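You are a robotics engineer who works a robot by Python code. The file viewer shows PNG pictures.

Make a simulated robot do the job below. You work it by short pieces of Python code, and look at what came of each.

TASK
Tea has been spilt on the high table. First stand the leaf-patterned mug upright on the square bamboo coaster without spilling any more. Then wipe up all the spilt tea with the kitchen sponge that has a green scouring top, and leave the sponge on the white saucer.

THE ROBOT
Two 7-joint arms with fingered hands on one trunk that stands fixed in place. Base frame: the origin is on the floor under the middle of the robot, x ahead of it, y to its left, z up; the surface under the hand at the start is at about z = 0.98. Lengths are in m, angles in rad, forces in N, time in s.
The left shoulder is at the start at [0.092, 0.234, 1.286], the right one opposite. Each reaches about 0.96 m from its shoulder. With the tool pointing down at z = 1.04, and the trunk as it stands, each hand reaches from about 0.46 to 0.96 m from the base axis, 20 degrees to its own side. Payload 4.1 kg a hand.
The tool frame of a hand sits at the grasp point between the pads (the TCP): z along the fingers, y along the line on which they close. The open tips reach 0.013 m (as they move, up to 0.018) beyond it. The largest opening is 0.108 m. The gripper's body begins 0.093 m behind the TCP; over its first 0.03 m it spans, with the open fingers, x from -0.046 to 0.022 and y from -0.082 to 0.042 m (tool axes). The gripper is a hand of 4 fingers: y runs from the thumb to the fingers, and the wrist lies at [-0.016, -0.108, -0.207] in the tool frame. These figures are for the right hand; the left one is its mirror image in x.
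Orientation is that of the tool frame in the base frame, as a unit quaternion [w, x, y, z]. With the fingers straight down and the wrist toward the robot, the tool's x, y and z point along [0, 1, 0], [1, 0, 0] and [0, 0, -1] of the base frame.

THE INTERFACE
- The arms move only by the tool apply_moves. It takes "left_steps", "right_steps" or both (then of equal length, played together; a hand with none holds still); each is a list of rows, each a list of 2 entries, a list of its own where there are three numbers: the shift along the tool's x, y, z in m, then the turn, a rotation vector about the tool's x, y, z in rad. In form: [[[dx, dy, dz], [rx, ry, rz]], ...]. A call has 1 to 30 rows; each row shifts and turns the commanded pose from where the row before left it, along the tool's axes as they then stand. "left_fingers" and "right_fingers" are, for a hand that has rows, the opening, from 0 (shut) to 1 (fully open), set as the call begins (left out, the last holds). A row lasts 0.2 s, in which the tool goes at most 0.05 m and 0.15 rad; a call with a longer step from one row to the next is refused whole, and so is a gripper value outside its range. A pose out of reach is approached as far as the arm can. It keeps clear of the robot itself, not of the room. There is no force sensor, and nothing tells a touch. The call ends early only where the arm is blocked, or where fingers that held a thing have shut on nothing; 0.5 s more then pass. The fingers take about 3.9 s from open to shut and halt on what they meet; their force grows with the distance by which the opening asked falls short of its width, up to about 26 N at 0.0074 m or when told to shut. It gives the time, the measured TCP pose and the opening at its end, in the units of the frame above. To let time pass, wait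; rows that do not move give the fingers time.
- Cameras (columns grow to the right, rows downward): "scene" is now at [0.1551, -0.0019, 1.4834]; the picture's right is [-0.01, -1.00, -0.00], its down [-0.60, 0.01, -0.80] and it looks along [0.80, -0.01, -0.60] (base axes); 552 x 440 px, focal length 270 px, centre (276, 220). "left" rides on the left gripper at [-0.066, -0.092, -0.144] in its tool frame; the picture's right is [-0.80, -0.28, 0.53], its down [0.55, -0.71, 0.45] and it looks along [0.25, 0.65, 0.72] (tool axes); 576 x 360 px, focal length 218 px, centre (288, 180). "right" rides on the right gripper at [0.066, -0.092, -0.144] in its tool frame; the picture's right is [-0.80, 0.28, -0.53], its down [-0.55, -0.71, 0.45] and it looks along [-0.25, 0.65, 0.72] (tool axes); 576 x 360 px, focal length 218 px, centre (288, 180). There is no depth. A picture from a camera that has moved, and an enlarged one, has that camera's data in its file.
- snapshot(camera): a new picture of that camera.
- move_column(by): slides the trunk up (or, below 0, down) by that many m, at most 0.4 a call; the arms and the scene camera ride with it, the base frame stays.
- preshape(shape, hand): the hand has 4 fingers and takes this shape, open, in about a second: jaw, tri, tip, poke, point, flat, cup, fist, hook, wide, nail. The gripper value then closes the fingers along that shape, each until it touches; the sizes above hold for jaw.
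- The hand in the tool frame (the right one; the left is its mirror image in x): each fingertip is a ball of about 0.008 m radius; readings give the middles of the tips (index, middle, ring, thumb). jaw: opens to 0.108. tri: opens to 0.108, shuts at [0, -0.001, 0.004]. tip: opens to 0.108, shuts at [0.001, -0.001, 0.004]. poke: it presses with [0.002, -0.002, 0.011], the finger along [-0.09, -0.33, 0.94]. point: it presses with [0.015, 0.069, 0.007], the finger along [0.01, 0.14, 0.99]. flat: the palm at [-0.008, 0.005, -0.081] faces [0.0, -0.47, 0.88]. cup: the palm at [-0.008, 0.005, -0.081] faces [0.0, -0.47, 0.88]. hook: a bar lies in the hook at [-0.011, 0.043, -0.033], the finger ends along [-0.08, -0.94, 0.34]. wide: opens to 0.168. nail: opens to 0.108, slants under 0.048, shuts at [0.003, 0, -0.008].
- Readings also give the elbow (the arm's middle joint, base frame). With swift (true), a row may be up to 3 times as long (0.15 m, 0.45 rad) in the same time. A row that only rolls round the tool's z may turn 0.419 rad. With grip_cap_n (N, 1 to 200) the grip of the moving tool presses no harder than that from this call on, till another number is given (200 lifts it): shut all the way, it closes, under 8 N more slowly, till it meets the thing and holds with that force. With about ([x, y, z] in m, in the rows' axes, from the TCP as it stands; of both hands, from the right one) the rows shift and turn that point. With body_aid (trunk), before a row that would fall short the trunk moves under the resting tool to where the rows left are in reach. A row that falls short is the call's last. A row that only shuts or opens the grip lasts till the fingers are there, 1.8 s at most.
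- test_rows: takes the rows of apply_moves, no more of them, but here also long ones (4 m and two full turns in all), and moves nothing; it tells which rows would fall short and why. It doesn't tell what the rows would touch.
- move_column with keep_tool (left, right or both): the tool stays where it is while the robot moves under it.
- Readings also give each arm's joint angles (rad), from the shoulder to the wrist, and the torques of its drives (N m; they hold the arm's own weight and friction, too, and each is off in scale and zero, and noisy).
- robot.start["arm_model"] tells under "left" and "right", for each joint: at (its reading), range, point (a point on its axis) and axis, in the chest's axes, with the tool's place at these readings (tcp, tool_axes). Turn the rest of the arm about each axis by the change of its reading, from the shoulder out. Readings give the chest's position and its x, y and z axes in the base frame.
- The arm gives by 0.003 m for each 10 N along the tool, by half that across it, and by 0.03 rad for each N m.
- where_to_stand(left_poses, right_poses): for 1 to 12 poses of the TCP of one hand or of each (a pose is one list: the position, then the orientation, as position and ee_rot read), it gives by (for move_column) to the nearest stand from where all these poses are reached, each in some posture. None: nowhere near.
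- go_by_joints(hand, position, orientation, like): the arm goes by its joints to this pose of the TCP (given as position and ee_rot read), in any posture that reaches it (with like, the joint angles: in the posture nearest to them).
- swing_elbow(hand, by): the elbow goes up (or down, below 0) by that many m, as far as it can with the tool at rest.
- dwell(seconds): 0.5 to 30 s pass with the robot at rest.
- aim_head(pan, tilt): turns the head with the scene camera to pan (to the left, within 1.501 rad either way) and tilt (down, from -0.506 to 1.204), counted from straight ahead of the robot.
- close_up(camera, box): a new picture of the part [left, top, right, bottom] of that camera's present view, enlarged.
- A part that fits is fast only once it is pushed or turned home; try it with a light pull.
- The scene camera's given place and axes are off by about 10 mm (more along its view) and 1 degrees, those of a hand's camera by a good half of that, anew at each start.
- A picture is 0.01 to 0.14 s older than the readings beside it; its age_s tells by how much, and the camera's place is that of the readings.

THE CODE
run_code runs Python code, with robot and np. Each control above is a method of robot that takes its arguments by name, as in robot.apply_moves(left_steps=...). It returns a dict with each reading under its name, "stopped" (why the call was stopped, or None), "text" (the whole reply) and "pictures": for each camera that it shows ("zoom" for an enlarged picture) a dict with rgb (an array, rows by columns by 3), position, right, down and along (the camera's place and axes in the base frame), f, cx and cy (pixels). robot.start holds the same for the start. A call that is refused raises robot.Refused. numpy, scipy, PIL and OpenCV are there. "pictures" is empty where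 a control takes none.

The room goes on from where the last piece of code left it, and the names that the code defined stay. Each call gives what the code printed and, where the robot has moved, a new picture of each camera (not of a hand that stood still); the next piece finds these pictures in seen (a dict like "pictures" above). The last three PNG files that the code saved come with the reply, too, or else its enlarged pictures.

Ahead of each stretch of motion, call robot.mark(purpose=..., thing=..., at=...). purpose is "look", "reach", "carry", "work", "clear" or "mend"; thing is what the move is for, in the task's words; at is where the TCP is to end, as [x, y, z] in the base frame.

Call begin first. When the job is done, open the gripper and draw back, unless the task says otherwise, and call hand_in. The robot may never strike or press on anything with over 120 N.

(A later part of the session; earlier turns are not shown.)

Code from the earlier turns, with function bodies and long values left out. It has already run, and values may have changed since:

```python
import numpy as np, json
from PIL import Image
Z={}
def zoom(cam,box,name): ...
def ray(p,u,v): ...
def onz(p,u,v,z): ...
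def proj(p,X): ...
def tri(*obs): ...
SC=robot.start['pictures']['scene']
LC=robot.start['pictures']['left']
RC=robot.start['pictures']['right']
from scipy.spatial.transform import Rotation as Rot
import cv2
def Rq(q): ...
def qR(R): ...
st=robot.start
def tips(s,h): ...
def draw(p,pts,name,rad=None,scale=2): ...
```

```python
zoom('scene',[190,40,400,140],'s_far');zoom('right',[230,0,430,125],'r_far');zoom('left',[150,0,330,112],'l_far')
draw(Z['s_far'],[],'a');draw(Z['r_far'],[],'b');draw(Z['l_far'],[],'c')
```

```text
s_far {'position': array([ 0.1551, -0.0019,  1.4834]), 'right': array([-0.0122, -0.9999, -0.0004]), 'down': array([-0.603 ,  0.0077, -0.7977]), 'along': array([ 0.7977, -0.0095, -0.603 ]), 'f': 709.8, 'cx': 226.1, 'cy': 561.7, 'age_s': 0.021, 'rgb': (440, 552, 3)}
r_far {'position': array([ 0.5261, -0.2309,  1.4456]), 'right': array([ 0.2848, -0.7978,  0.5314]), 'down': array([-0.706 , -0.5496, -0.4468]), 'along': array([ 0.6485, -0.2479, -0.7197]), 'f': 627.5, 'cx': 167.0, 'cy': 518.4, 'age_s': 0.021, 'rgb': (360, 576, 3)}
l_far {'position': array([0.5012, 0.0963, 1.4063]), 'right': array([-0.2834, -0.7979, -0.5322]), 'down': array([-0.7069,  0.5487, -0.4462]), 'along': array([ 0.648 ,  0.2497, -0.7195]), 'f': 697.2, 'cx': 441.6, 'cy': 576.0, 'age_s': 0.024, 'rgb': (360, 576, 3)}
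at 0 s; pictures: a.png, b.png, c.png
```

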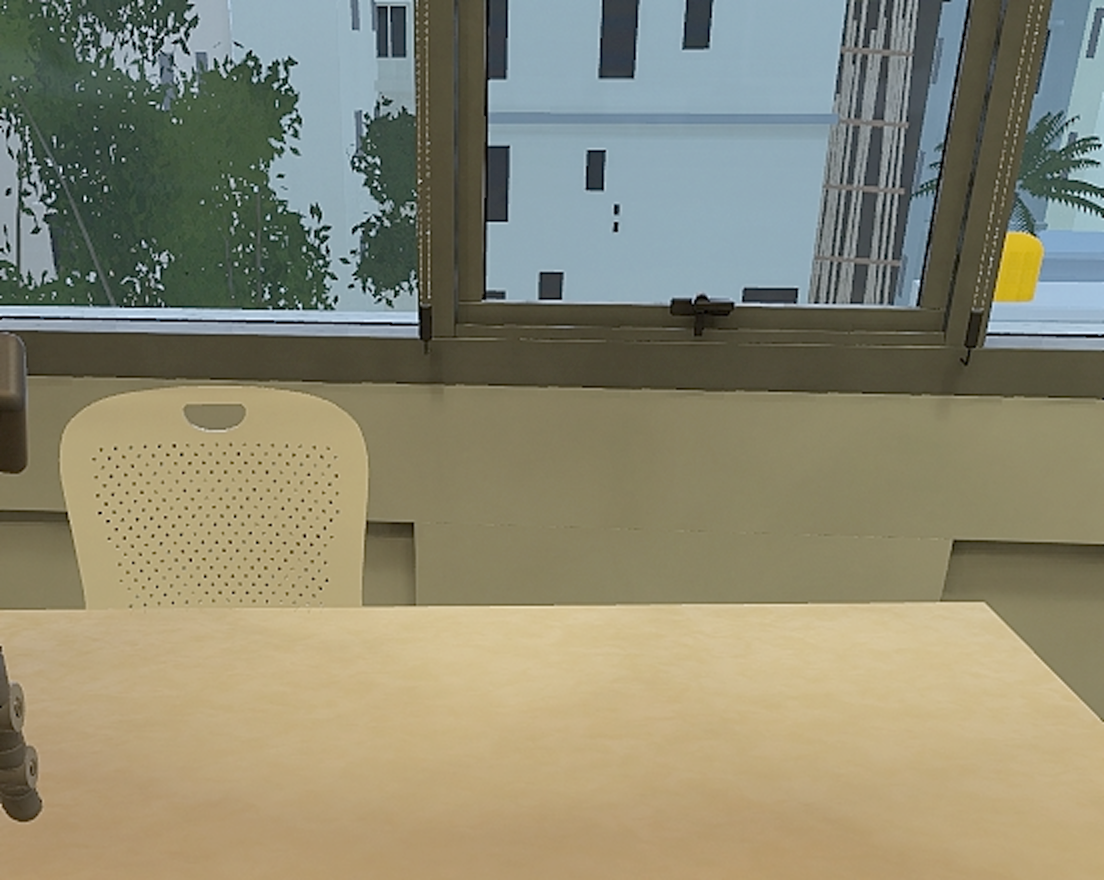

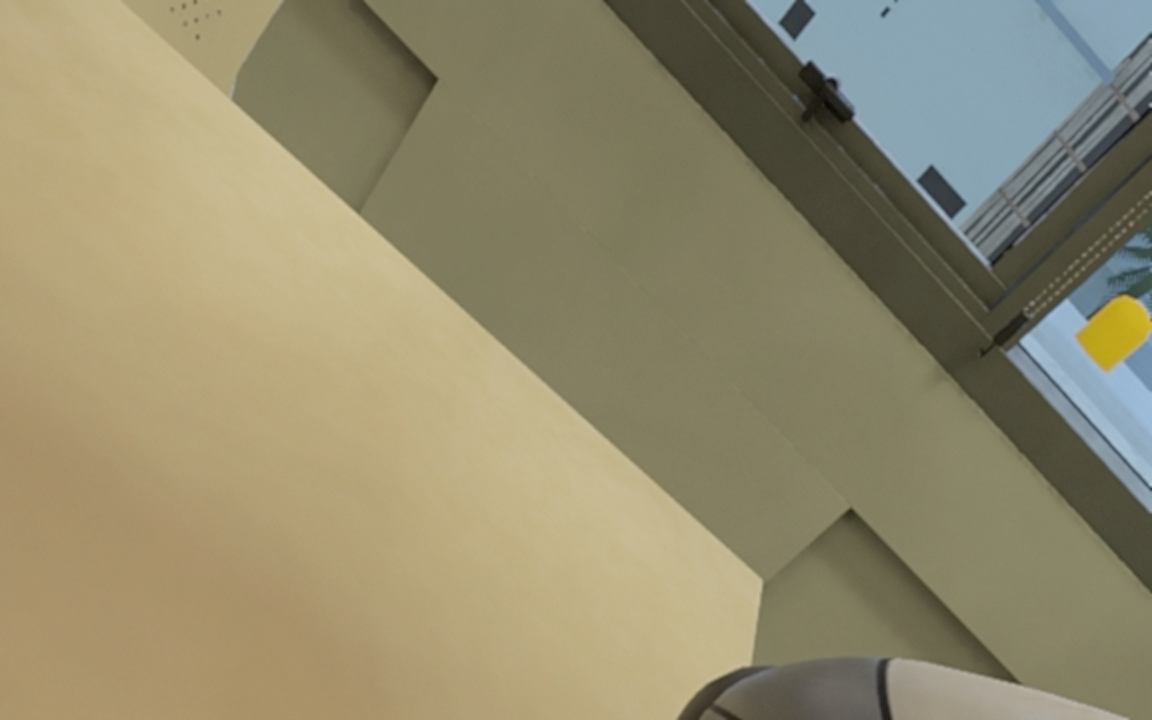

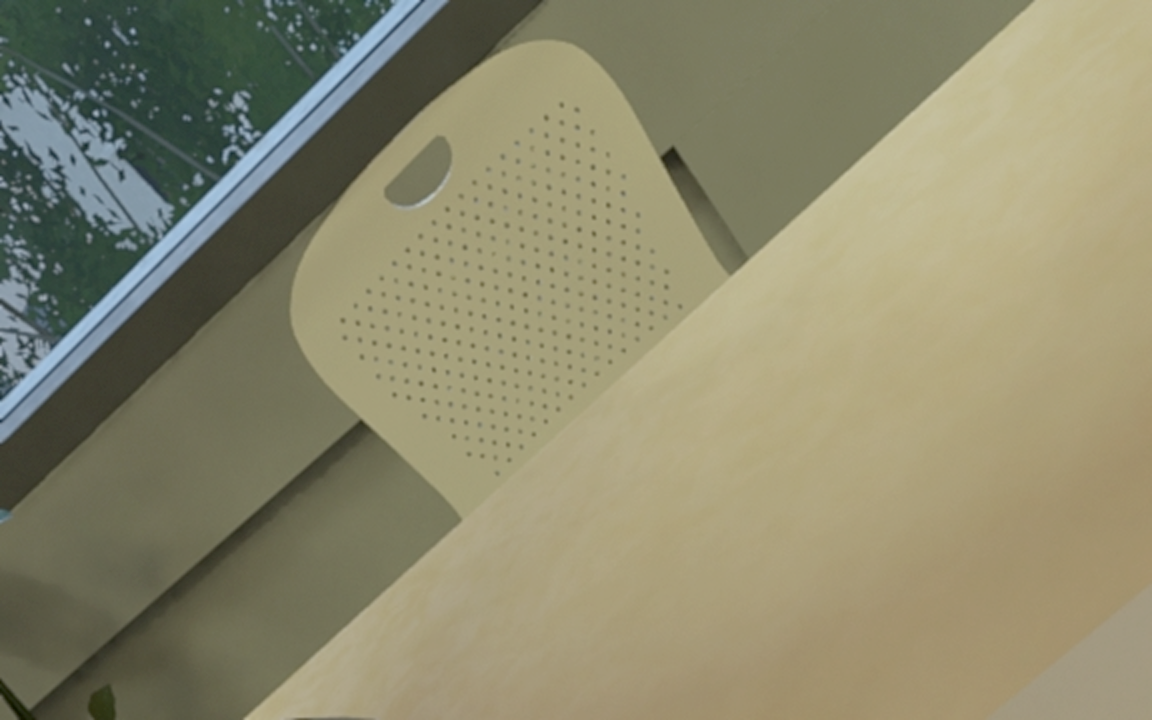

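```python
from scipy.optimize import least_squares
Z['s_full']=SC;Z['l_full']=LC;Z['r_full']=RC
CAL={'s':np.zeros(6),'l':np.zeros(6),'r':np.zeros(6)}
def cor(p,c):
    A=np.stack([p['right'],p['down'],p['along']],1)
    A2=A@Rot.from_rotvec(c[3:6]).as_matrix()
    q=dict(p);q['position']=p['position']+A@c[:3];q['right'],q['down'],q['along']=A2.T
    return q
def K(n): return cor(Z[n],CAL[n[0]])
h=lambda n,u,v,s=1.0:(n,u/2,v/2,s)
f_=lambda n,u,v,s=1.0:(n,u,v,s)
PTS={
'stem1':[h('s_mug',468,421),h('r_mug',396,373),h('l_mug',618,295)],
'stem2':[h('s_mug',574,425),h('r_mug',466,430),h('l_mug',749,215,2)],
'leaf1':[h('s_mug',453,455),h('r_mug',378,385),h('l_mug',597,341)],
'leaf2':[h('s_mug',525,414),h('r_mug',433,399),h('l_mug',695,240)],
'leaf3':[h('s_mug',490,538),h('r_mug',382,454),h('l_mug',651,394)],
'pap_fl':[f_('s_paper',99,161,1.5),h('r_paper',460,78,1.5),h('l_paper',206,449,1.5)],
'pap_fr':[f_('s_paper',412,148),h('r_paper',1043,487),h('l_paper',679,58)],
'pap_nr':[f_('s_paper',441,237),h('r_paper',826,660),h('l_paper',935,182)],
'pap_nl':[f_('s_paper',84,266,2),h('r_paper',72,214,2),h('l_paper',366,662,2)],
'tab_c':[h('s_far',985,602),h('r_far',763,581)],
'wall1':[h('s_far',415,522),h('r_far',438,79),h('l_far',673,146)],
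'wall2':[h('s_far',952,540),h('r_far',851,508)],
'latch':[h('s_far',698,335),h('r_far',804,121)],
'chair1':[h('s_far',184,405),h('l_far',384,191,1.5)],
'chair2':[h('s_far',245,405),h('l_far',442,134,1.5)],
'coast':[f_('s_coaster',445,194,3),h('l_fing',598,249,1.5)],
'sp1':[f_('s_sponge',352,133,3),f_('l_sponge',285,60,3),f_('r_sponge',358,150,3)],
'sp2':[f_('s_sponge',152,179,3),f_('l_sponge',139,212,3),f_('r_sponge',84,77,3)],
'sau':[f_('s_saucer',258,231,2),f_('r_saucer',267,183,1.5)],
}
onT={'pap_fl':0.001,'pap_fr':0.001,'tab_c':0}
tl,tr=tips(st,'left'),tips(st,'right')
KN=[(tl[0],h('s_lhand',665,550,2)),(tl[1],h('s_lhand',590,552,2)),(tl[3],h('s_lhand',447,808,3)),
(tr[0],h('s_rhand',269,529,2)),(tr[1],h('s_rhand',347,530,2)),(tr[2],h('s_rhand',425,511,2)),(tr[3],h('s_rhand',630,748,3)),
(tr[0],h('r_fing',517,163,1.5)),(tr[1],h('r_fing',564,194,1.5)),(tr[2],h('r_fing',615,218,1.5)),(tr[3],h('r_fing',422,622,3)),
(tl[0],h('l_fing',570,163,1.5)),(tl[1],h('l_fing',523,195,1.5)),(tl[2],h('l_fing',470,218,1.5)),(tl[3],h('l_fing',674,638,3))]
def fit(verbose=True):
    names=list(PTS)
    X0=np.concatenate([tri(*[(Z[n],u,v) for n,u,v,s in PTS[k]])[0] for k in names])
    def res(x,ret=False):
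        cal={'s':x[0:6],'l':x[6:12],'r':x[12:18]};zt=x[18];X=x[19:].reshape(-1,3);r=[];lab=[]
        r+=list(cal['s']/np.array([.007,.007,.012,.012,.012,.012]))
        for c in 'lr': r+=list(cal[c]/np.array([.004,.004,.006,.007,.007,.007]))
        r.append((zt-.98)/.008)
        for k,P in zip(names,X):
            for n,u,v,s in PTS[k]:
                e=(proj(cor(Z[n],cal[n[0]]),P)[0]-[u,v]);r+=list(e/s);lab.append((k,n,e.round(1)))
            if k in onT: r.append((P[2]-zt-onT[k])/.001)
        for P,(n,u,v,s) in KN:
            e=(proj(cor(Z[n],cal[n[0]]),P)[0]-[u,v]);r+=list(e/s);lab.append(('tip',n,e.round(1)))
        return lab if ret else np.array(r)
    o=least_squares(res,np.concatenate([np.zeros(18),[.98],X0]),loss='soft_l1',x_scale=0.01)
    x=o.x;sd=np.sqrt(np.diag(np.linalg.inv(o.jac.T@o.jac)))
    CAL['s'],CAL['l'],CAL['r']=x[0:6],x[6:12],x[12:18]
    print(o.cost,CAL,'table',x[18],sd[18])
    for k,P,s in zip(names,x[19:].reshape(-1,3),sd[19:].reshape(-1,3)): print(k,P,s)
    if verbose:
        for l in res(x,True): print(l)
    return x[18]
ZT=fit()
```

```text
10.46572604371286 {'s': array([-0.    , -0.0014, -0.0056, -0.0084,  0.    ,  0.0054]), 'l': array([-0.0062,  0.0013,  0.0054,  0.002 ,  0.0019, -0.001 ]), 'r': array([ 0.0006,  0.002 ,  0.0009,  0.0006, -0.0031, -0.0043])} table 0.9765781125310321 0.0028771052404405065
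stem1 [ 0.8153 -0.2374  1.0445] [0.0021 0.001  0.0017]
stem2 [ 0.8122 -0.2631  1.045 ] [0.0021 0.0011 0.0017]
leaf1 [ 0.816  -0.2354  1.0339] [0.0021 0.001  0.0017]
leaf2 [ 0.8118 -0.2501  1.0489] [0.002  0.001  0.0016]
leaf3 [ 0.8117 -0.248   1.0111] [0.0021 0.0011 0.0018]
pap_fl [1.0872 0.1413 0.9775] [0.0041 0.0018 0.0029]
pap_fr [ 1.0995 -0.0582  0.9776] [0.0039 0.0015 0.0028]
pap_nr [ 0.9492 -0.0665  1.0025] [0.0028 0.0011 0.0022]
pap_nl [0.9312 0.1316 0.9966] [0.0034 0.0015 0.0028]
tab_c [ 1.7658 -0.624   0.9766] [0.0133 0.0064 0.0031]
wall1 [3.4341 0.0342 0.6332] [0.08   0.0086 0.0229]
wall2 [ 3.4182 -1.1569  0.5885] [0.207  0.071  0.0586]
latch [ 3.4019 -0.5488  0.9971] [0.1287 0.02   0.0214]
chair1 [2.1123 0.305  1.1186] [0.131  0.019  0.0246]
chair2 [2.1653 0.2351 1.1081] [0.11   0.0118 0.0209]
coast [0.8276 0.2537 0.9906] [0.0087 0.0039 0.0077]
sp1 [ 0.6823 -0.0514  1.0094] [0.0021 0.001  0.0023]
sp2 [0.6554 0.0344 1.0087] [0.002  0.001  0.0024]
sau [ 0.7867 -0.4027  0.9852] [0.0032 0.0021 0.0034]
('stem1', 's_mug', array([0.2, 0.4]))
('stem1', 'r_mug', array([-0.3,  0. ]))
('stem1', 'l_mug', array([-0.2, -0.4]))
('stem2', 's_mug', array([-0.4,  0.4]))
('stem2', 'r_mug', array([ 0.3, -0.5]))
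('stem2', 'l_mug', array([ 1.1, -0.1]))
('leaf1', 's_mug', array([-0.1,  0.1]))
('leaf1', 'r_mug', array([ 0.1, -0.1]))
('leaf1', 'l_mug', array([ 0.1, -0. ]))
('leaf2', 's_mug', array([0.1, 0. ]))
('leaf2', 'r_mug', array([ 0. , -0.2]))
('leaf2', 'l_mug', array([0.1, 0.1]))
('leaf3', 's_mug', array([ 0.3, -0.3]))
('leaf3', 'r_mug', array([ 0.1, -0.3]))
('leaf3', 'l_mug', array([0.1, 0.5]))
('pap_fl', 's_paper', array([ 0. , -0.1]))
('pap_fl', 'r_paper', array([-0.2,  0.3]))
('pap_fl', 'l_paper', array([-0.2, -0.2]))
('pap_fr', 's_paper', array([ 0.2, -0.1]))
('pap_fr', 'r_paper', array([ 0.1, -0.2]))
('pap_fr', 'l_paper', array([0.1, 0.3]))
('pap_nr', 's_paper', array([-0.2, -0.4]))
('pap_nr', 'r_paper', array([-0.2,  1.1]))
('pap_nr', 'l_paper', array([-0.3, -0.3]))
('pap_nl', 's_paper', array([0.6, 1. ]))
('pap_nl', 'r_paper', array([ 0.1, -1. ]))
('pap_nl', 'l_paper', array([-0.1, -0. ]))
('tab_c', 's_far', array([ 0. , -0.2]))
('tab_c', 'r_far', array([-0.1,  0.1]))
('wall1', 's_far', array([-0.2, -0.1]))
('wall1', 'r_far', array([ 0.2, -0.1]))
('wall1', 'l_far', array([0.3, 0.1]))
('wall2', 's_far', array([0., 0.]))
('wall2', 'r_far', array([ 0., -0.]))
('latch', 's_far', array([0., 0.]))
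('latch', 'r_far', array([ 0., -0.]))
('chair1', 's_far', array([0. , 0.1]))
('chair1', 'l_far', array([-0.2, -0.1]))
('chair2', 's_far', array([0. , 0.1]))
('chair2', 'l_far', array([-0.1, -0.1]))
('coast', 's_coaster', array([ 1.1, -0. ]))
('coast', 'l_fing', array([-0.6,  0.5]))
('sp1', 's_sponge', array([0.8, 0.1]))
('sp1', 'l_sponge', array([-1.2, -1. ]))
('sp1', 'r_sponge', array([-0.8,  1.1]))
('sp2', 's_sponge', array([-0.7,  1.4]))
('sp2', 'l_sponge', array([ 0.4, -2.2]))
('sp2', 'r_sponge', array([-0.3, -0.3]))
('sau', 's_saucer', array([-1.2, -0.3]))
('sau', 'r_saucer', array([0.4, 0.7]))
('tip', 's_lhand', array([ 0.1, -0.1]))
('tip', 's_lhand', array([-1.9,  0.3]))
('tip', 's_lhand', array([ 1.2, -2.8]))
('tip', 's_rhand', array([-0.2,  0.3]))
('tip', 's_rhand', array([ 0.4, -1. ]))
('tip', 's_rhand', array([1.4, 1. ]))
('tip', 's_rhand', array([-1.7, -2.1]))
('tip', 'r_fing', array([-0.6, -0.5]))
('tip', 'r_fing', array([0.3, 0.5]))
('tip', 'r_fing', array([-0.2,  1.8]))
('tip', 'r_fing', array([ 1.5, -1.9]))
('tip', 'l_fing', array([ 0.7, -0.6]))
('tip', 'l_fing', array([-0.7,  1.7]))
('tip', 'l_fing', array([0.4, 1.9]))
('tip', 'l_fing', array([-0.8, -3.5]))
at 0 s; pictures: none, as the robot has not moved
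```

```python
def fitcirc(obs,x0):
    def res(x):
        r=[]
        for p,pts in obs:
            for u,v in pts:
                r.append(np.linalg.norm(onz(p,u,v,x[2])[:2]-x[:2])-x[3])
        return np.array(r)
    o=least_squares(res,x0);return o.x,np.abs(o.fun).max()
H=lambda L:[(u/2,v/2) for u,v in L]
rim_in=[(K('s_mug'),H([(373,215),(490,163),(665,255),(560,305),(430,281),(600,186),(410,176)])),
 (K('r_mug'),H([(421,230),(495,161),(649,295),(565,372),(470,334),(590,196)])),
 (K('l_mug'),H([(359,132),(440,185),(620,150),(745,79),(420,44)]))]
print('rim inner',fitcirc(rim_in,[.85,-.25,1.08,.036]))
rim_out=[(K('s_mug'),H([(355,220),(490,155),(683,255),(620,183),(390,174)])),
 (K('r_mug'),H([(500,149),(660,305),(600,186),(440,167)])),
 (K('l_mug'),H([(334,140),(400,42)]))]
print('rim outer',fitcirc(rim_out,[.85,-.25,1.08,.04]))
tea=[(K('s_mug'),H([(410,261),(480,254),(560,267),(610,293)])),(K('r_mug'),H([(425,220),(470,210),(555,243),(600,295),(611,345)])),(K('l_mug'),H([(390,168),(480,108),(620,68),(735,76)]))]
print('tea',fitcirc(tea,[.85,-.25,1.06,.036]))
print('handle root top',tri((K('s_mug'),350/2,283/2),(K('l_mug'),366/2,260/2)))
print('handle root bot',tri((K('s_mug'),320/2,466/2),(K('l_mug'),350/2,457/2)))
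sa=[(K('s_saucer'),[(120,185),(415,243),(210,133),(315,299),(340,160),(190,268)]),(K('r_saucer'),[(167,160),(250,64),(380,195),(295,300),(340,106),(205,258)]),(K('l_mug'),H([(970,110),(1030,0),(1150,237),(1020,192)]))]
print('saucer',fitcirc(sa,[.79,-.4,.995,.075]))
sa=[(K('s_saucer'),[(191,215),(325,243),(240,194),(280,269),(300,211),(220,251)]),(K('r_saucer'),[(220,175),(257,129),(315,190),(277,236)])]
print('saucer well',fitcirc(sa,[.79,-.4,.985,.035]))
for z in (.983,.987,.991):
    cs=np.array([onz(K('s_coaster'),u,v,z) for u,v in [(307,103),(454,192),(205,331),(64,220)]])
    print(z,cs.mean(0),onz(K('s_coaster'),260,206,z))
a=onz(K('s_coaster'),208,337,ZT)
for dz in (.006,.008,.01):print(dz,proj(K('s_coaster'),a+[0,0,dz]))
draw(Z['s_sponge'],[],'a');draw(Z['l_sponge'],[],'b');draw(Z['s_coaster'],[],'c')
```

```text
rim inner (array([ 0.8513, -0.2529,  1.0782,  0.0358]), np.float64(0.0007574602671469727))
rim outer (array([ 0.8518, -0.2533,  1.0781,  0.0402]), np.float64(0.0009149262679614412))
tea (array([ 0.852 , -0.2532,  1.0503,  0.0363]), np.float64(0.0007136669554078448))
handle root top (array([ 0.8563, -0.2136,  1.0601]), [0.0007, 0.0007])
handle root bot (array([ 0.8567, -0.2141,  1.0028]), [0.0004, 0.0004])
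saucer (array([ 0.789 , -0.4038,  0.9979,  0.0746]), np.float64(0.0023166155237914487))
saucer well (array([ 0.7888, -0.4037,  0.9846,  0.0339]), np.float64(0.001226308287219556))
0.983 [0.8291 0.3599 0.983 ] [0.8288 0.3605 0.983 ]
0.987 [0.8237 0.3571 0.987 ] [0.8234 0.3576 0.987 ]
0.991 [0.8183 0.3542 0.991 ] [0.8181 0.3548 0.991 ]
0.006 [[204.5999 328.1703]]
0.008 [[203.4409 325.2399]]
0.01 [[202.2781 322.3001]]
at 0 s; pictures: a.png, b.png, c.png
```

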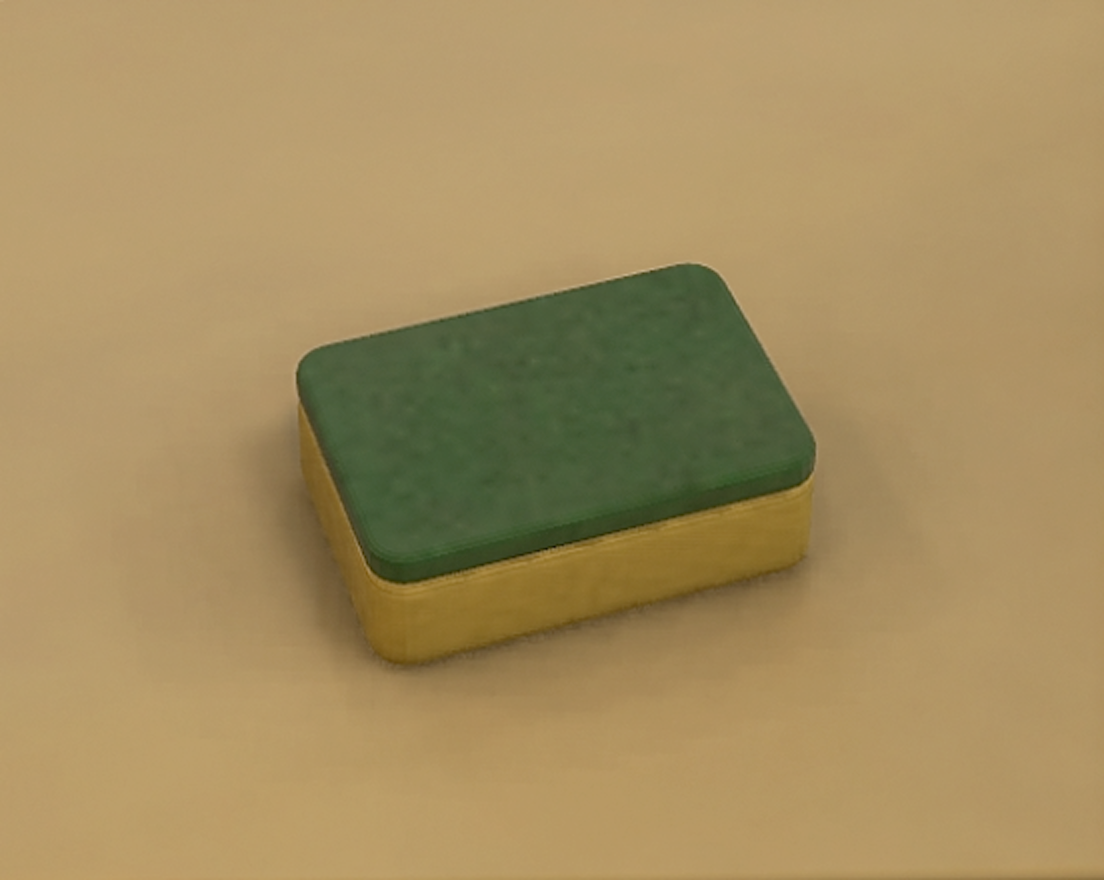

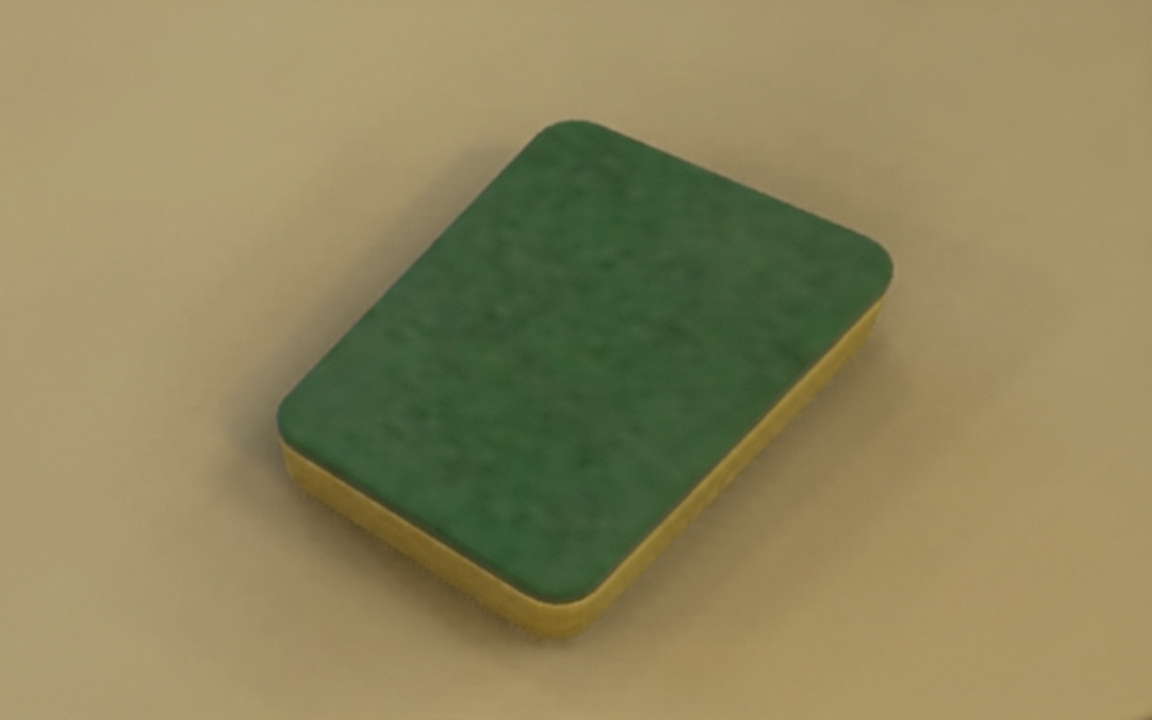

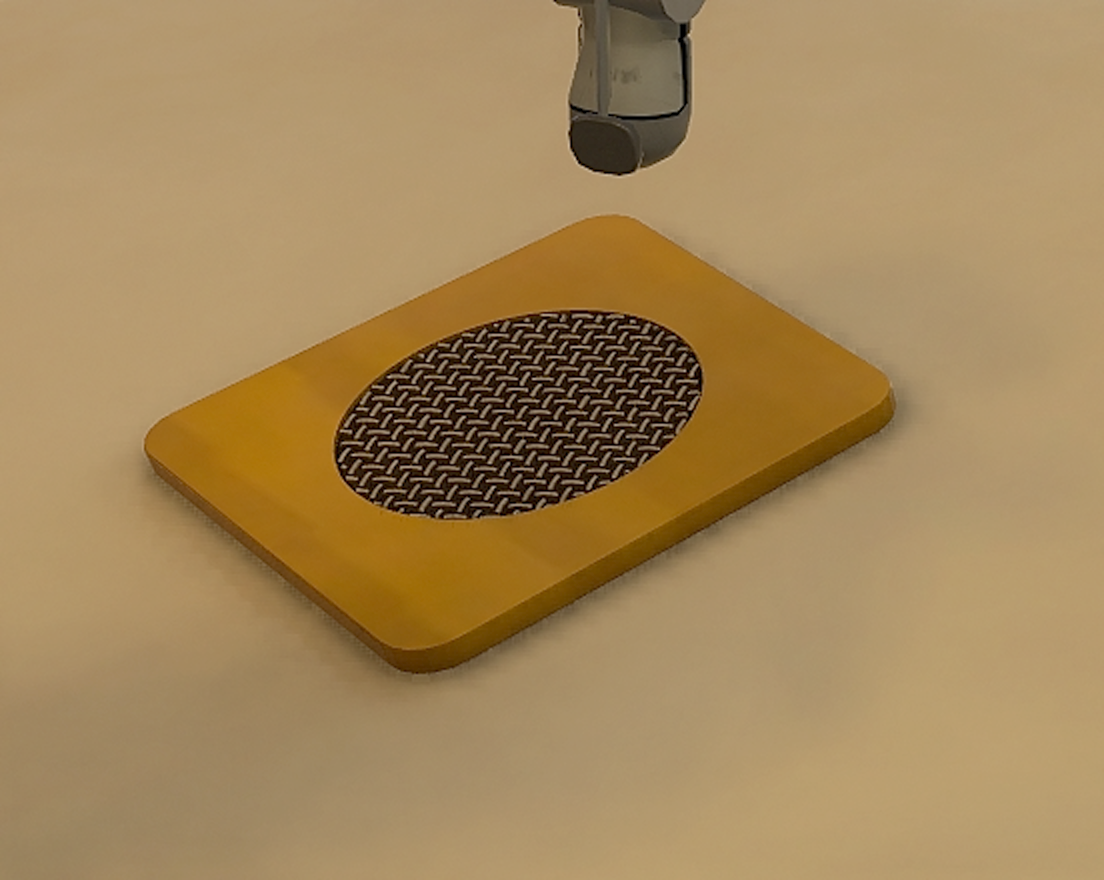

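```python
MUG=np.array([.8517,-.2532]);COA=np.array([.826,.359]);SAU=np.array([.789,-.4037])
AM=st['arm_model']
CH=np.array(st['chest position']);CA=np.array(st['chest axes']).T
def fk(hand,q,ch=CH,ca=CA):
    m=AM[hand];R=np.eye(3);t=np.zeros(3);pts=[]
    for i in range(7):
        a=np.array(m['axis'][i]);a=a/np.linalg.norm(a);p=np.array(m['point'][i])
        pts.append(R@p+t)
        Ri=Rot.from_rotvec(a*(q[i]-m['at'][i])).as_matrix()
        t=R@(p-Ri@p)+t;R=R@Ri
    return ch+ca@(R@np.array(m['tcp'])+t),ca@R@np.array(m['tool_axes']).T,ch+np.array(pts)@ca.T
for hd in('left','right'): print(fk(hd,st[hd+'_joint angles']),st[hd+'_position'])
def side(hand,psi,th):
    psi,th=np.radians([psi,th]);z=np.array([np.cos(psi)*np.cos(th),np.sin(psi)*np.cos(th),-np.sin(th)])
    y=np.array([-np.sin(psi),np.cos(psi),0])*(1 if hand=='left' else -1)
    return np.stack([np.cross(y,z),y,z],1)
def pose(p,R): return [float(v) for v in p]+qR(R)
r=robot.where_to_stand(right_poses=[pose([*COA,1.06],side('right',66,15))]);print(r)
```

```text
(array([0.5869, 0.1631, 1.2653]), array([[-0.0001,  1.    ,  0.0039],
       [ 1.    ,  0.0001, -0.    ],
       [-0.    ,  0.0039, -1.    ]]), array([[0.0699, 0.1655, 1.2681],
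       [0.0915, 0.2336, 1.2861],
       [0.1717, 0.3146, 1.2996],
       [0.3784, 0.4825, 1.3439],
       [0.4139, 0.3844, 1.3797],
       [0.4779, 0.1793, 1.4719],
       [0.5112, 0.1794, 1.428 ]])) [0.5915, 0.163, 1.2617]
(array([ 0.6098, -0.2958,  1.305 ]), array([[ 0.0007,  1.    ,  0.0031],
       [ 1.    , -0.0008, -0.0004],
       [-0.0004,  0.0031, -1.    ]]), array([[ 0.0699, -0.1658,  1.2681],
       [ 0.0906, -0.2349,  1.2827],
       [ 0.1524, -0.3313,  1.2922],
       [ 0.3184, -0.5405,  1.3309],
       [ 0.38  , -0.4669,  1.385 ],
       [ 0.501 , -0.3119,  1.5116],
       [ 0.5342, -0.3119,  1.4677]])) [0.6152, -0.2962, 1.3003]
{'stopped': None, 'text': 'by: None', 'by': None, 'pictures': {}}
at 0 s; pictures: scene
```

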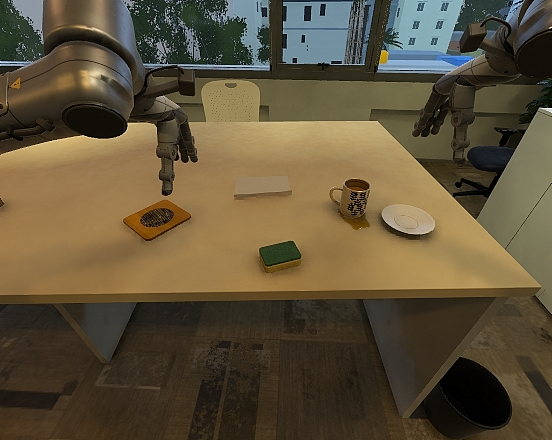

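```python
import time
t0=time.time()
for hand,P,psis in (('left',MUG,(-15,-30,-45,-60,-75,-90)),('right',COA,(45,60,75))):
    for th in (0,15,30,45,60):
        print(hand,th,[(psi,robot.where_to_stand(**{hand+'_poses':[pose([*P,1.055],side(hand,psi,th))]})['by']) for psi in psis])
print(time.time()-t0)
```

```text
left 0 [(-15, None), (-30, None), (-45, -0.2), (-60, -0.2), (-75, -0.2), (-90, None)]
left 15 [(-15, None), (-30, None), (-45, -0.2), (-60, -0.2), (-75, -0.2), (-90, None)]
left 30 [(-15, None), (-30, None), (-45, None), (-60, -0.1), (-75, None), (-90, None)]
left 45 [(-15, None), (-30, None), (-45, None), (-60, None), (-75, None), (-90, None)]
left 60 [(-15, None), (-30, None), (-45, None), (-60, None), (-75, None), (-90, None)]
right 0 [(45, None), (60, None), (75, None)]
right 15 [(45, None), (60, None), (75, None)]
right 30 [(45, None), (60, None), (75, None)]
right 45 [(45, None), (60, None), (75, None)]
right 60 [(45, None), (60, None), (75, None)]
5.336401700973511
at 0 s; pictures: scene
```

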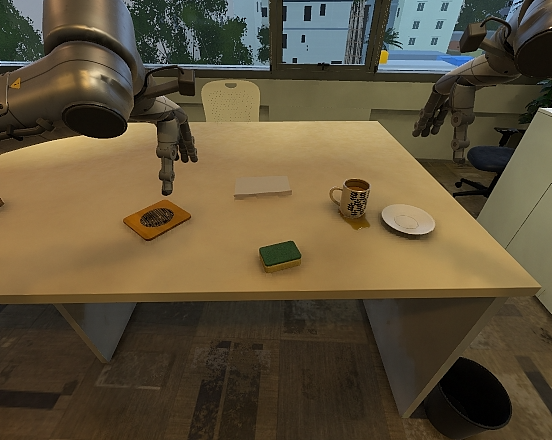

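```python
OFF=np.array([0,0.005,0.004])
def FK(hand,q,dz=0):
    p,R,pts=fk(hand,q,CH+[0,0,dz]);return p+R@OFF,R,pts
def ik(hand,p,R,dz=0,q0=None,n=1,w=1e-3):
    rg=np.array(AM[hand]['range']);best=None;rs=np.random.RandomState(0)
    q0=np.array(st[hand+'_joint angles'] if q0 is None else q0)
    for k in range(n):
        qi=np.clip(q0,rg[:,0]+.031,rg[:,1]-.031) if k==0 else rs.uniform(rg[:,0]+.04,rg[:,1]-.04)
        def res(q):
            a,b,_=FK(hand,q,dz);return np.concatenate([a-p,0.3*Rot.from_matrix(b@R.T).as_rotvec(),w*(q-qi)])
        o=least_squares(res,qi,bounds=(rg[:,0]+.03,rg[:,1]-.03),max_nfev=60)
        e=np.linalg.norm(o.fun[:6])
        if best is None or e<best[0]: best=(e,o.x)
        if e<5e-4: break
    return best
for dz in (-.1,-.15):
  for th in (10,20,30):
    print(dz,th,[(psi,round(ik('left',np.array([*MUG,1.058]),side('left',psi,th),dz,n=2)[0],4)) for psi in (-60,-70,-80,-85,-90)])
e,q=ik('left',np.array([*MUG,1.058]),side('left',-75,20),-.12,n=2);print(e,q,FK('left',q,-.12)[2])
for dz in (-.1,-.15):
    e,q=ik('right',np.array([*COA,1.066]),side('right',68,10),dz,n=3);print('right',e,q,FK('right',q,dz)[0])
# handle outline in its plane
hd=np.array([np.cos(np.radians(83)),np.sin(np.radians(83)),0]);nn=np.array([-hd[1],hd[0],0]);c=np.array([*MUG,0])
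for u,v in H([(345,264),(270,253),(225,268),(200,300),(192,350),(205,400),(250,448),(310,483)]):
    o,d=ray(K('s_mug'),u,v);X=o+d*((c-o)@nn)/(d@nn);print('handle r,z',round((X-c)@hd,4),round(X[2],4))
RR=Rq(st['right_ee_rot']);PR=np.array(st['right_position'])
for nm,a,b in [('DIP',(265,467),(905,303)),('PIP',(313,362),(1008,226)),('MCP',(424,160),None)]:
    if b: X,e=tri((K('s_rhand'),a[0]/2,a[1]/2),(K('r_mug'),b[0]/2,b[1]/2));print(nm,(X-PR)@RR,e)
for nm,a,b in [('thIP',(592,622),(438,551)),('thMP',(600,415),(535,437)),('MCP',(445,175),(690,55))]:
    X,e=tri((K('s_rhand'),a[0]/2,a[1]/2),(K('r_fing'),b[0]/2,b[1]/2));print(nm,(X-PR)@RR,e)
```

```text
-0.1 10 [(-60, np.float64(0.0)), (-70, np.float64(0.0)), (-80, np.float64(0.0)), (-85, np.float64(0.0)), (-90, np.float64(0.0))]
-0.1 20 [(-60, np.float64(0.0)), (-70, np.float64(0.0)), (-80, np.float64(0.0)), (-85, np.float64(0.0)), (-90, np.float64(0.0))]
-0.1 30 [(-60, np.float64(0.0)), (-70, np.float64(0.0)), (-80, np.float64(0.0)), (-85, np.float64(0.0)), (-90, np.float64(0.0))]
-0.15 10 [(-60, np.float64(0.0)), (-70, np.float64(0.0)), (-80, np.float64(0.0)), (-85, np.float64(0.0)), (-90, np.float64(0.0))]
-0.15 20 [(-60, np.float64(0.0)), (-70, np.float64(0.0)), (-80, np.float64(0.0)), (-85, np.float64(0.0)), (-90, np.float64(0.0))]
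-0.15 30 [(-60, np.float64(0.0)), (-70, np.float64(0.0)), (-80, np.float64(0.0)), (-85, np.float64(0.0)), (-90, np.float64(0.0))]
2.1238800122875326e-05 [ 1.2549 -0.015  -0.7523  0.9083  0.2973 -0.5607  1.9545] [[ 0.0699  0.1655  1.1481]
 [ 0.0906  0.2347  1.1624]
 [ 0.1944  0.2107  1.1195]
 [ 0.4374  0.1281  1.0361]
 [ 0.5203  0.0553  1.0367]
 [ 0.6896 -0.0856  1.1149]
 [ 0.7322 -0.1169  1.0999]]
right 7.378500090505026e-05 [ 1.6874 -0.1747 -1.3802  0.3675 -2.8323  0.3218 -0.2725] [0.826 0.359 1.066]
right 8.641388591436414e-05 [ 1.434  -0.2524 -0.8753  0.4765 -0.2587 -0.4009  2.7605] [0.826 0.359 1.066]
handle r,z 0.0417 1.0662
handle r,z 0.061 1.0684
handle r,z 0.0719 1.0633
handle r,z 0.0772 1.0533
handle r,z 0.0775 1.0379
handle r,z 0.0723 1.0224
handle r,z 0.0586 1.0079
handle r,z 0.0412 0.9976
DIP [ 0.0171  0.0561 -0.0129] [0.0002, 0.0002]
PIP [ 0.0187  0.0463 -0.039 ] [0.0002, 0.0002]
thIP [ 0.0047 -0.0548 -0.0199] [0.0, 0.0]
thMP [ 0.0119 -0.0445 -0.0553] [0.0001, 0.0001]
MCP [ 0.0169  0.0223 -0.082 ] [0.0002, 0.0002]
at 0 s; pictures: none, as the robot has not moved
```

```python
def row(p0,R0,p1,R1): return [(R0.T@(np.array(p1)-p0)).tolist(),Rot.from_matrix(R0.T@R1).as_rotvec().tolist()]
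def rows_of(p,R,poses):
    out=[]
    for p1,R1 in poses: out.append(row(p,R,p1,R1));p,R=np.array(p1),R1
    return out
PL=np.array(st['left_position']);RL=Rq(st['left_ee_rot'])
for th in (15,25):
  for psi in (60,68):
    rr=rows_of(PR,RR,[([.76,-.33,1.12],side('right',45,th)),([*MUG,1.055],side('right',45,th)),([*MUG,1.11],side('right',45,th)),([.83,.1,1.11],side('right',60,th)),([.81,.3,1.10],side('right',psi,th)),([*COA,1.09],side('right',psi,th)),([*COA,1.063],side('right',psi,th))])
    lr=rows_of(PL,RL,[([.5,.5,1.3],RL)]*7)
    print(th,psi,robot.test_rows(right_steps=rr,left_steps=lr)['text'])
for dz in (0,-.03,-.05,-.08,-.1,-.12):
    for th in (5,15,25):
        print(dz,th,[(psi,)+(lambda e,q:(round(float(e),4),round(float(q[3]),2)))(*ik('right',np.array([*COA,1.066]),side('right',psi,th),dz,q0=[1.434,-0.2524,-0.8753,0.4765,-0.2587,-0.4009,2.7605],n=1)) for psi in (55,62,68,75,82)])
```

```text
15 60 right hand would fall short: row 6, 7 (row 6: joint 7 at its end (1 is at the shoulder); short by 0.032 m and 0.0 rad; no clear posture reaches the last pose from here; with body_aid the robot looks for a place from which the rows are in reach)
left fingertips at the last pose, as now bent (base frame): [[0.56, 0.491, 1.297], [0.561, 0.51, 1.297], [0.561, 0.528, 1.301], [0.438, 0.507, 1.299]]
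right fingertips at the last pose, as now bent (base frame): [[0.881, 0.335, 1.075], [0.88, 0.33, 1.056], [0.876, 0.323, 1.04], [0.773, 0.39, 1.059]]
15 68 right hand would fall short: row 6, 7 (row 6: joint 7 at its end (1 is at the shoulder); short by 0.026 m and 0.0 rad; no clear posture reaches the last pose from here; with body_aid the robot looks for a place from which the rows are in reach)
left fingertips at the last pose, as now bent (base frame): [[0.56, 0.491, 1.297], [0.561, 0.51, 1.297], [0.561, 0.528, 1.301], [0.438, 0.507, 1.299]]
right fingertips at the last pose, as now bent (base frame): [[0.884, 0.343, 1.075], [0.883, 0.338, 1.056], [0.88, 0.33, 1.04], [0.769, 0.383, 1.059]]
25 60 right hand would fall short: row 6, 7 (row 6: the arm would meet the robot's body; short by 0.028 m and 0.0 rad; no clear posture reaches the last pose from here; with body_aid the robot looks for a place from which the rows are in reach)
left fingertips at the last pose, as now bent (base frame): [[0.56, 0.491, 1.297], [0.561, 0.51, 1.297], [0.561, 0.528, 1.301], [0.438, 0.507, 1.299]]
right fingertips at the last pose, as now bent (base frame): [[0.882, 0.336, 1.073], [0.879, 0.328, 1.056], [0.873, 0.318, 1.041], [0.772, 0.389, 1.059]]
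25 68 right hand would fall short: row 6, 7 (row 6: the arm would meet the robot's body; short by 0.021 m and 0.0 rad; no clear posture reaches the last pose from here; with body_aid the robot looks for a place from which the rows are in reach)
left fingertips at the last pose, as now bent (base frame): [[0.56, 0.491, 1.297], [0.561, 0.51, 1.297], [0.561, 0.528, 1.301], [0.438, 0.507, 1.299]]
right fingertips at the last pose, as now bent (base frame): [[0.885, 0.344, 1.073], [0.883, 0.336, 1.056], [0.879, 0.326, 1.041], [0.768, 0.381, 1.059]]
0 5 [(55, 0.0537, 0.49), (62, 0.0461, 0.46), (68, 0.0425, 0.42), (75, 0.0418, 0.38), (82, 0.0183, 0.34)]
0 15 [(55, 0.0289, 0.34), (62, 0.0218, 0.28), (68, 0.0194, 0.23), (75, 0.0212, 0.19), (82, 0.0156, 0.17)]
0 25 [(55, 0.0159, 0.27), (62, 0.0092, 0.21), (68, 0.0074, 0.19), (75, 0.0097, 0.18), (82, 0.013, 0.2)]
-0.03 5 [(55, 0.0439, 0.49), (62, 0.0361, 0.45), (68, 0.0323, 0.41), (75, 0.0316, 0.36), (82, 0.0108, 0.31)]
-0.03 15 [(55, 0.0198, 0.32), (62, 0.0126, 0.25), (68, 0.0103, 0.2), (75, 0.0124, 0.18), (82, 0.0091, 0.18)]
-0.03 25 [(55, 0.0086, 0.28), (62, 0.0016, 0.24), (68, 0.0005, 0.28), (75, 0.0022, 0.22), (82, 0.0061, 0.25)]
-0.05 5 [(55, 0.0377, 0.48), (62, 0.0297, 0.44), (68, 0.0258, 0.4), (75, 0.0252, 0.35), (82, 0.0064, 0.29)]
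-0.05 15 [(55, 0.0142, 0.31), (62, 0.0069, 0.23), (68, 0.0049, 0.18), (75, 0.0071, 0.18), (82, 0.005, 0.18)]
-0.05 25 [(55, 0.0044, 0.3), (62, 0.0003, 0.28), (68, 0.0002, 0.25), (75, 0.0002, 0.28), (82, 0.0024, 0.29)]
-0.08 5 [(55, 0.0289, 0.47), (62, 0.0207, 0.42), (68, 0.0167, 0.38), (75, 0.0163, 0.32), (82, 0.0012, 0.26)]
-0.08 15 [(55, 0.0066, 0.28), (62, 0.0, 0.23), (68, 0.0, 0.29), (75, 0.0, 0.22), (82, 0.0003, 0.25)]
-0.08 25 [(55, 0.0005, 0.33), (62, 0.0001, 0.23), (68, 0.0, 0.3), (75, 0.0, 0.37), (82, 0.0002, 0.37)]
-0.1 5 [(55, 0.0234, 0.45), (62, 0.0151, 0.41), (68, 0.0111, 0.36), (75, 0.0108, 0.31), (82, 0.0003, 0.24)]
-0.1 15 [(55, 0.0022, 0.26), (62, 0.0, 0.33), (68, 0.0, 0.39), (75, 0.0, 0.39), (82, 0.0001, 0.31)]
-0.1 25 [(55, 0.0003, 0.3), (62, 0.0, 0.27), (68, 0.0, 0.38), (75, 0.0, 0.44), (82, 0.0001, 0.41)]
-0.12 5 [(55, 0.0182, 0.44), (62, 0.0098, 0.39), (68, 0.0058, 0.34), (75, 0.0058, 0.29), (82, 0.0002, 0.22)]
-0.12 15 [(55, 0.0, 0.27), (62, 0.0, 0.4), (68, 0.0, 0.45), (75, 0.0, 0.47), (82, 0.0, 0.39)]
-0.12 25 [(55, 0.0002, 0.29), (62, 0.0, 0.31), (68, 0.0, 0.43), (75, 0.0, 0.48), (82, 0.0001, 0.44)]
at 0 s; pictures: scene
```

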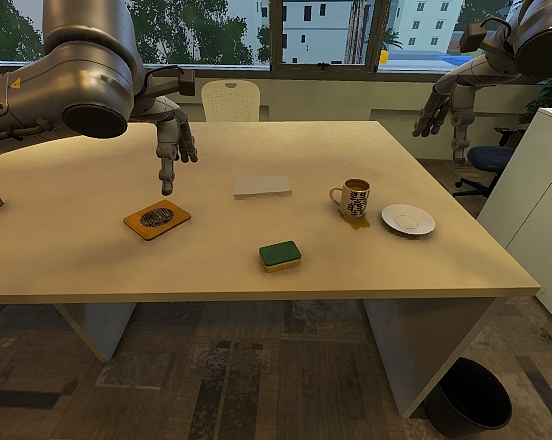

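```python
def first(t): return [l for l in t.split('\n') if 'fingertips' not in l]
for up in (.08,.12,.16):
 for th in (15,22,30):
  for psi in (68,76,84):
    U=np.array([0,0,up])
    ps=[([.76,-.33,1.12],side('right',45,th)),([*MUG,1.055],side('right',45,th)),([*MUG,1.11],side('right',45,th)),([.83,.1,1.11],side('right',60,th)),([.81,.3,1.10],side('right',psi,th)),([*COA,1.085],side('right',psi,th)),([*COA,1.06],side('right',psi,th))]
    rr=rows_of(PR,RR,[(p+U,R) for p,R in ps])
    lr=rows_of(PL,RL,[([.5,.5,1.4],RL)]*7)
    print(up,th,psi,first(robot.test_rows(right_steps=rr,left_steps=lr)['text'])[0][:170])
```

```text
0.08 15 68 right hand would fall short: row 6, 7 (row 6: the arm would meet the robot's body; short by 0.006 m and 0.0 rad; no clear posture reaches the last pose from here; with bo
0.08 15 76 right hand would fall short: row 6, 7 (row 6: the arm would meet the robot's body; short by 0.006 m and 0.0 rad; no clear posture reaches the last pose from here; with bo
0.08 15 84 right hand would fall short: row 6, 7 (row 6: the arm is stretched; short by 0.007 m and 0.0 rad; no clear posture reaches the last pose from here; with body_aid the robo
0.08 22 68 right hand would fall short: row 6, 7 (row 6: the arm would meet the robot's body; short by 0.006 m and 0.0 rad; no clear posture reaches the last pose from here; with bo
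0.08 22 76 right hand would fall short: row 6, 7 (row 6: the arm would meet the robot's body; short by 0.007 m and 0.0 rad; no clear posture reaches the last pose from here; with bo
0.08 22 84 right hand would fall short: row 6, 7 (row 6: the arm is stretched; short by 0.009 m and 0.0 rad; no clear posture reaches the last pose from here; with body_aid the robo
0.08 30 68 right hand would fall short: row 6, 7 (row 6: the arm would meet the robot's body; short by 0.016 m and 0.0 rad; no clear posture reaches the last pose from here; with bo
0.08 30 76 right hand would fall short: row 6, 7 (row 6: the arm would meet the robot's body; short by 0.013 m and 0.0 rad; no clear posture reaches the last pose from here; with bo
0.08 30 84 right hand would fall short: row 6, 7 (row 6: the arm is stretched; short by 0.017 m and 0.0 rad; no clear posture reaches the last pose from here; with body_aid the robo
0.12 15 68 every row is in reach
0.12 15 76 right hand would fall short: row 7 (row 7: the arm would meet the robot's body; short by 0.011 m and 0.0 rad; no clear posture reaches the last pose from here; with body_
0.12 15 84 right hand would fall short: row 7 (row 7: the arm would meet the robot's body; short by 0.022 m and 0.0 rad; no clear posture reaches the last pose from here; with body_
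0.12 22 68 right hand would fall short: row 7 (row 7: the arm would meet the robot's body; short by 0.017 m and 0.0 rad; no clear posture reaches the last pose from here; with body_
0.12 22 76 every row is in reach
0.12 22 84 right hand would fall short: row 6, 7 (row 6: the arm is stretched; short by 0.005 m and 0.0 rad; no clear posture reaches the last pose from here; with body_aid the robo
0.12 30 68 right hand would fall short: row 6, 7 (row 6: the arm would meet the robot's body; short by 0.016 m and 0.0 rad; no clear posture reaches the last pose from here; with bo
0.12 30 76 right hand would fall short: row 6, 7 (row 6: the arm would meet the robot's body; short by 0.013 m and 0.0 rad; no clear posture reaches the last pose from here; with bo
0.12 30 84 right hand would fall short: row 6, 7 (row 6: the arm is stretched; short by 0.018 m and 0.0 rad; no clear posture reaches the last pose from here; with body_aid the robo
0.16 15 68 every row is in reach
0.16 15 76 every row is in reach
0.16 15 84 right hand would fall short: row 7 (row 7: the arm would meet the robot's body; short by 0.011 m and 0.0 rad; no clear posture reaches the last pose from here; with body_
0.16 22 68 every row is in reach
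0.16 22 76 every row is in reach
0.16 22 84 right hand would fall short: row 6, 7 (row 6: the arm would meet the robot's body; short by 0.007 m and 0.0 rad; no clear posture reaches the last pose from here; with bo
0.16 30 68 right hand would fall short: row 6, 7 (row 6: the arm would meet the robot's body; short by 0.018 m and 0.0 rad; no clear posture reaches the last pose from here; with bo
0.16 30 76 right hand would fall short: row 6, 7 (row 6: the arm would meet the robot's body; short by 0.015 m and 0.0 rad; no clear posture reaches the last pose from here; with bo
0.16 30 84 right hand would fall short: row 6, 7 (row 6: the arm is stretched; short by 0.018 m and 0.0 rad; no clear posture reaches the last pose from here; with body_aid the robo
at 0 s; pictures: scene
```

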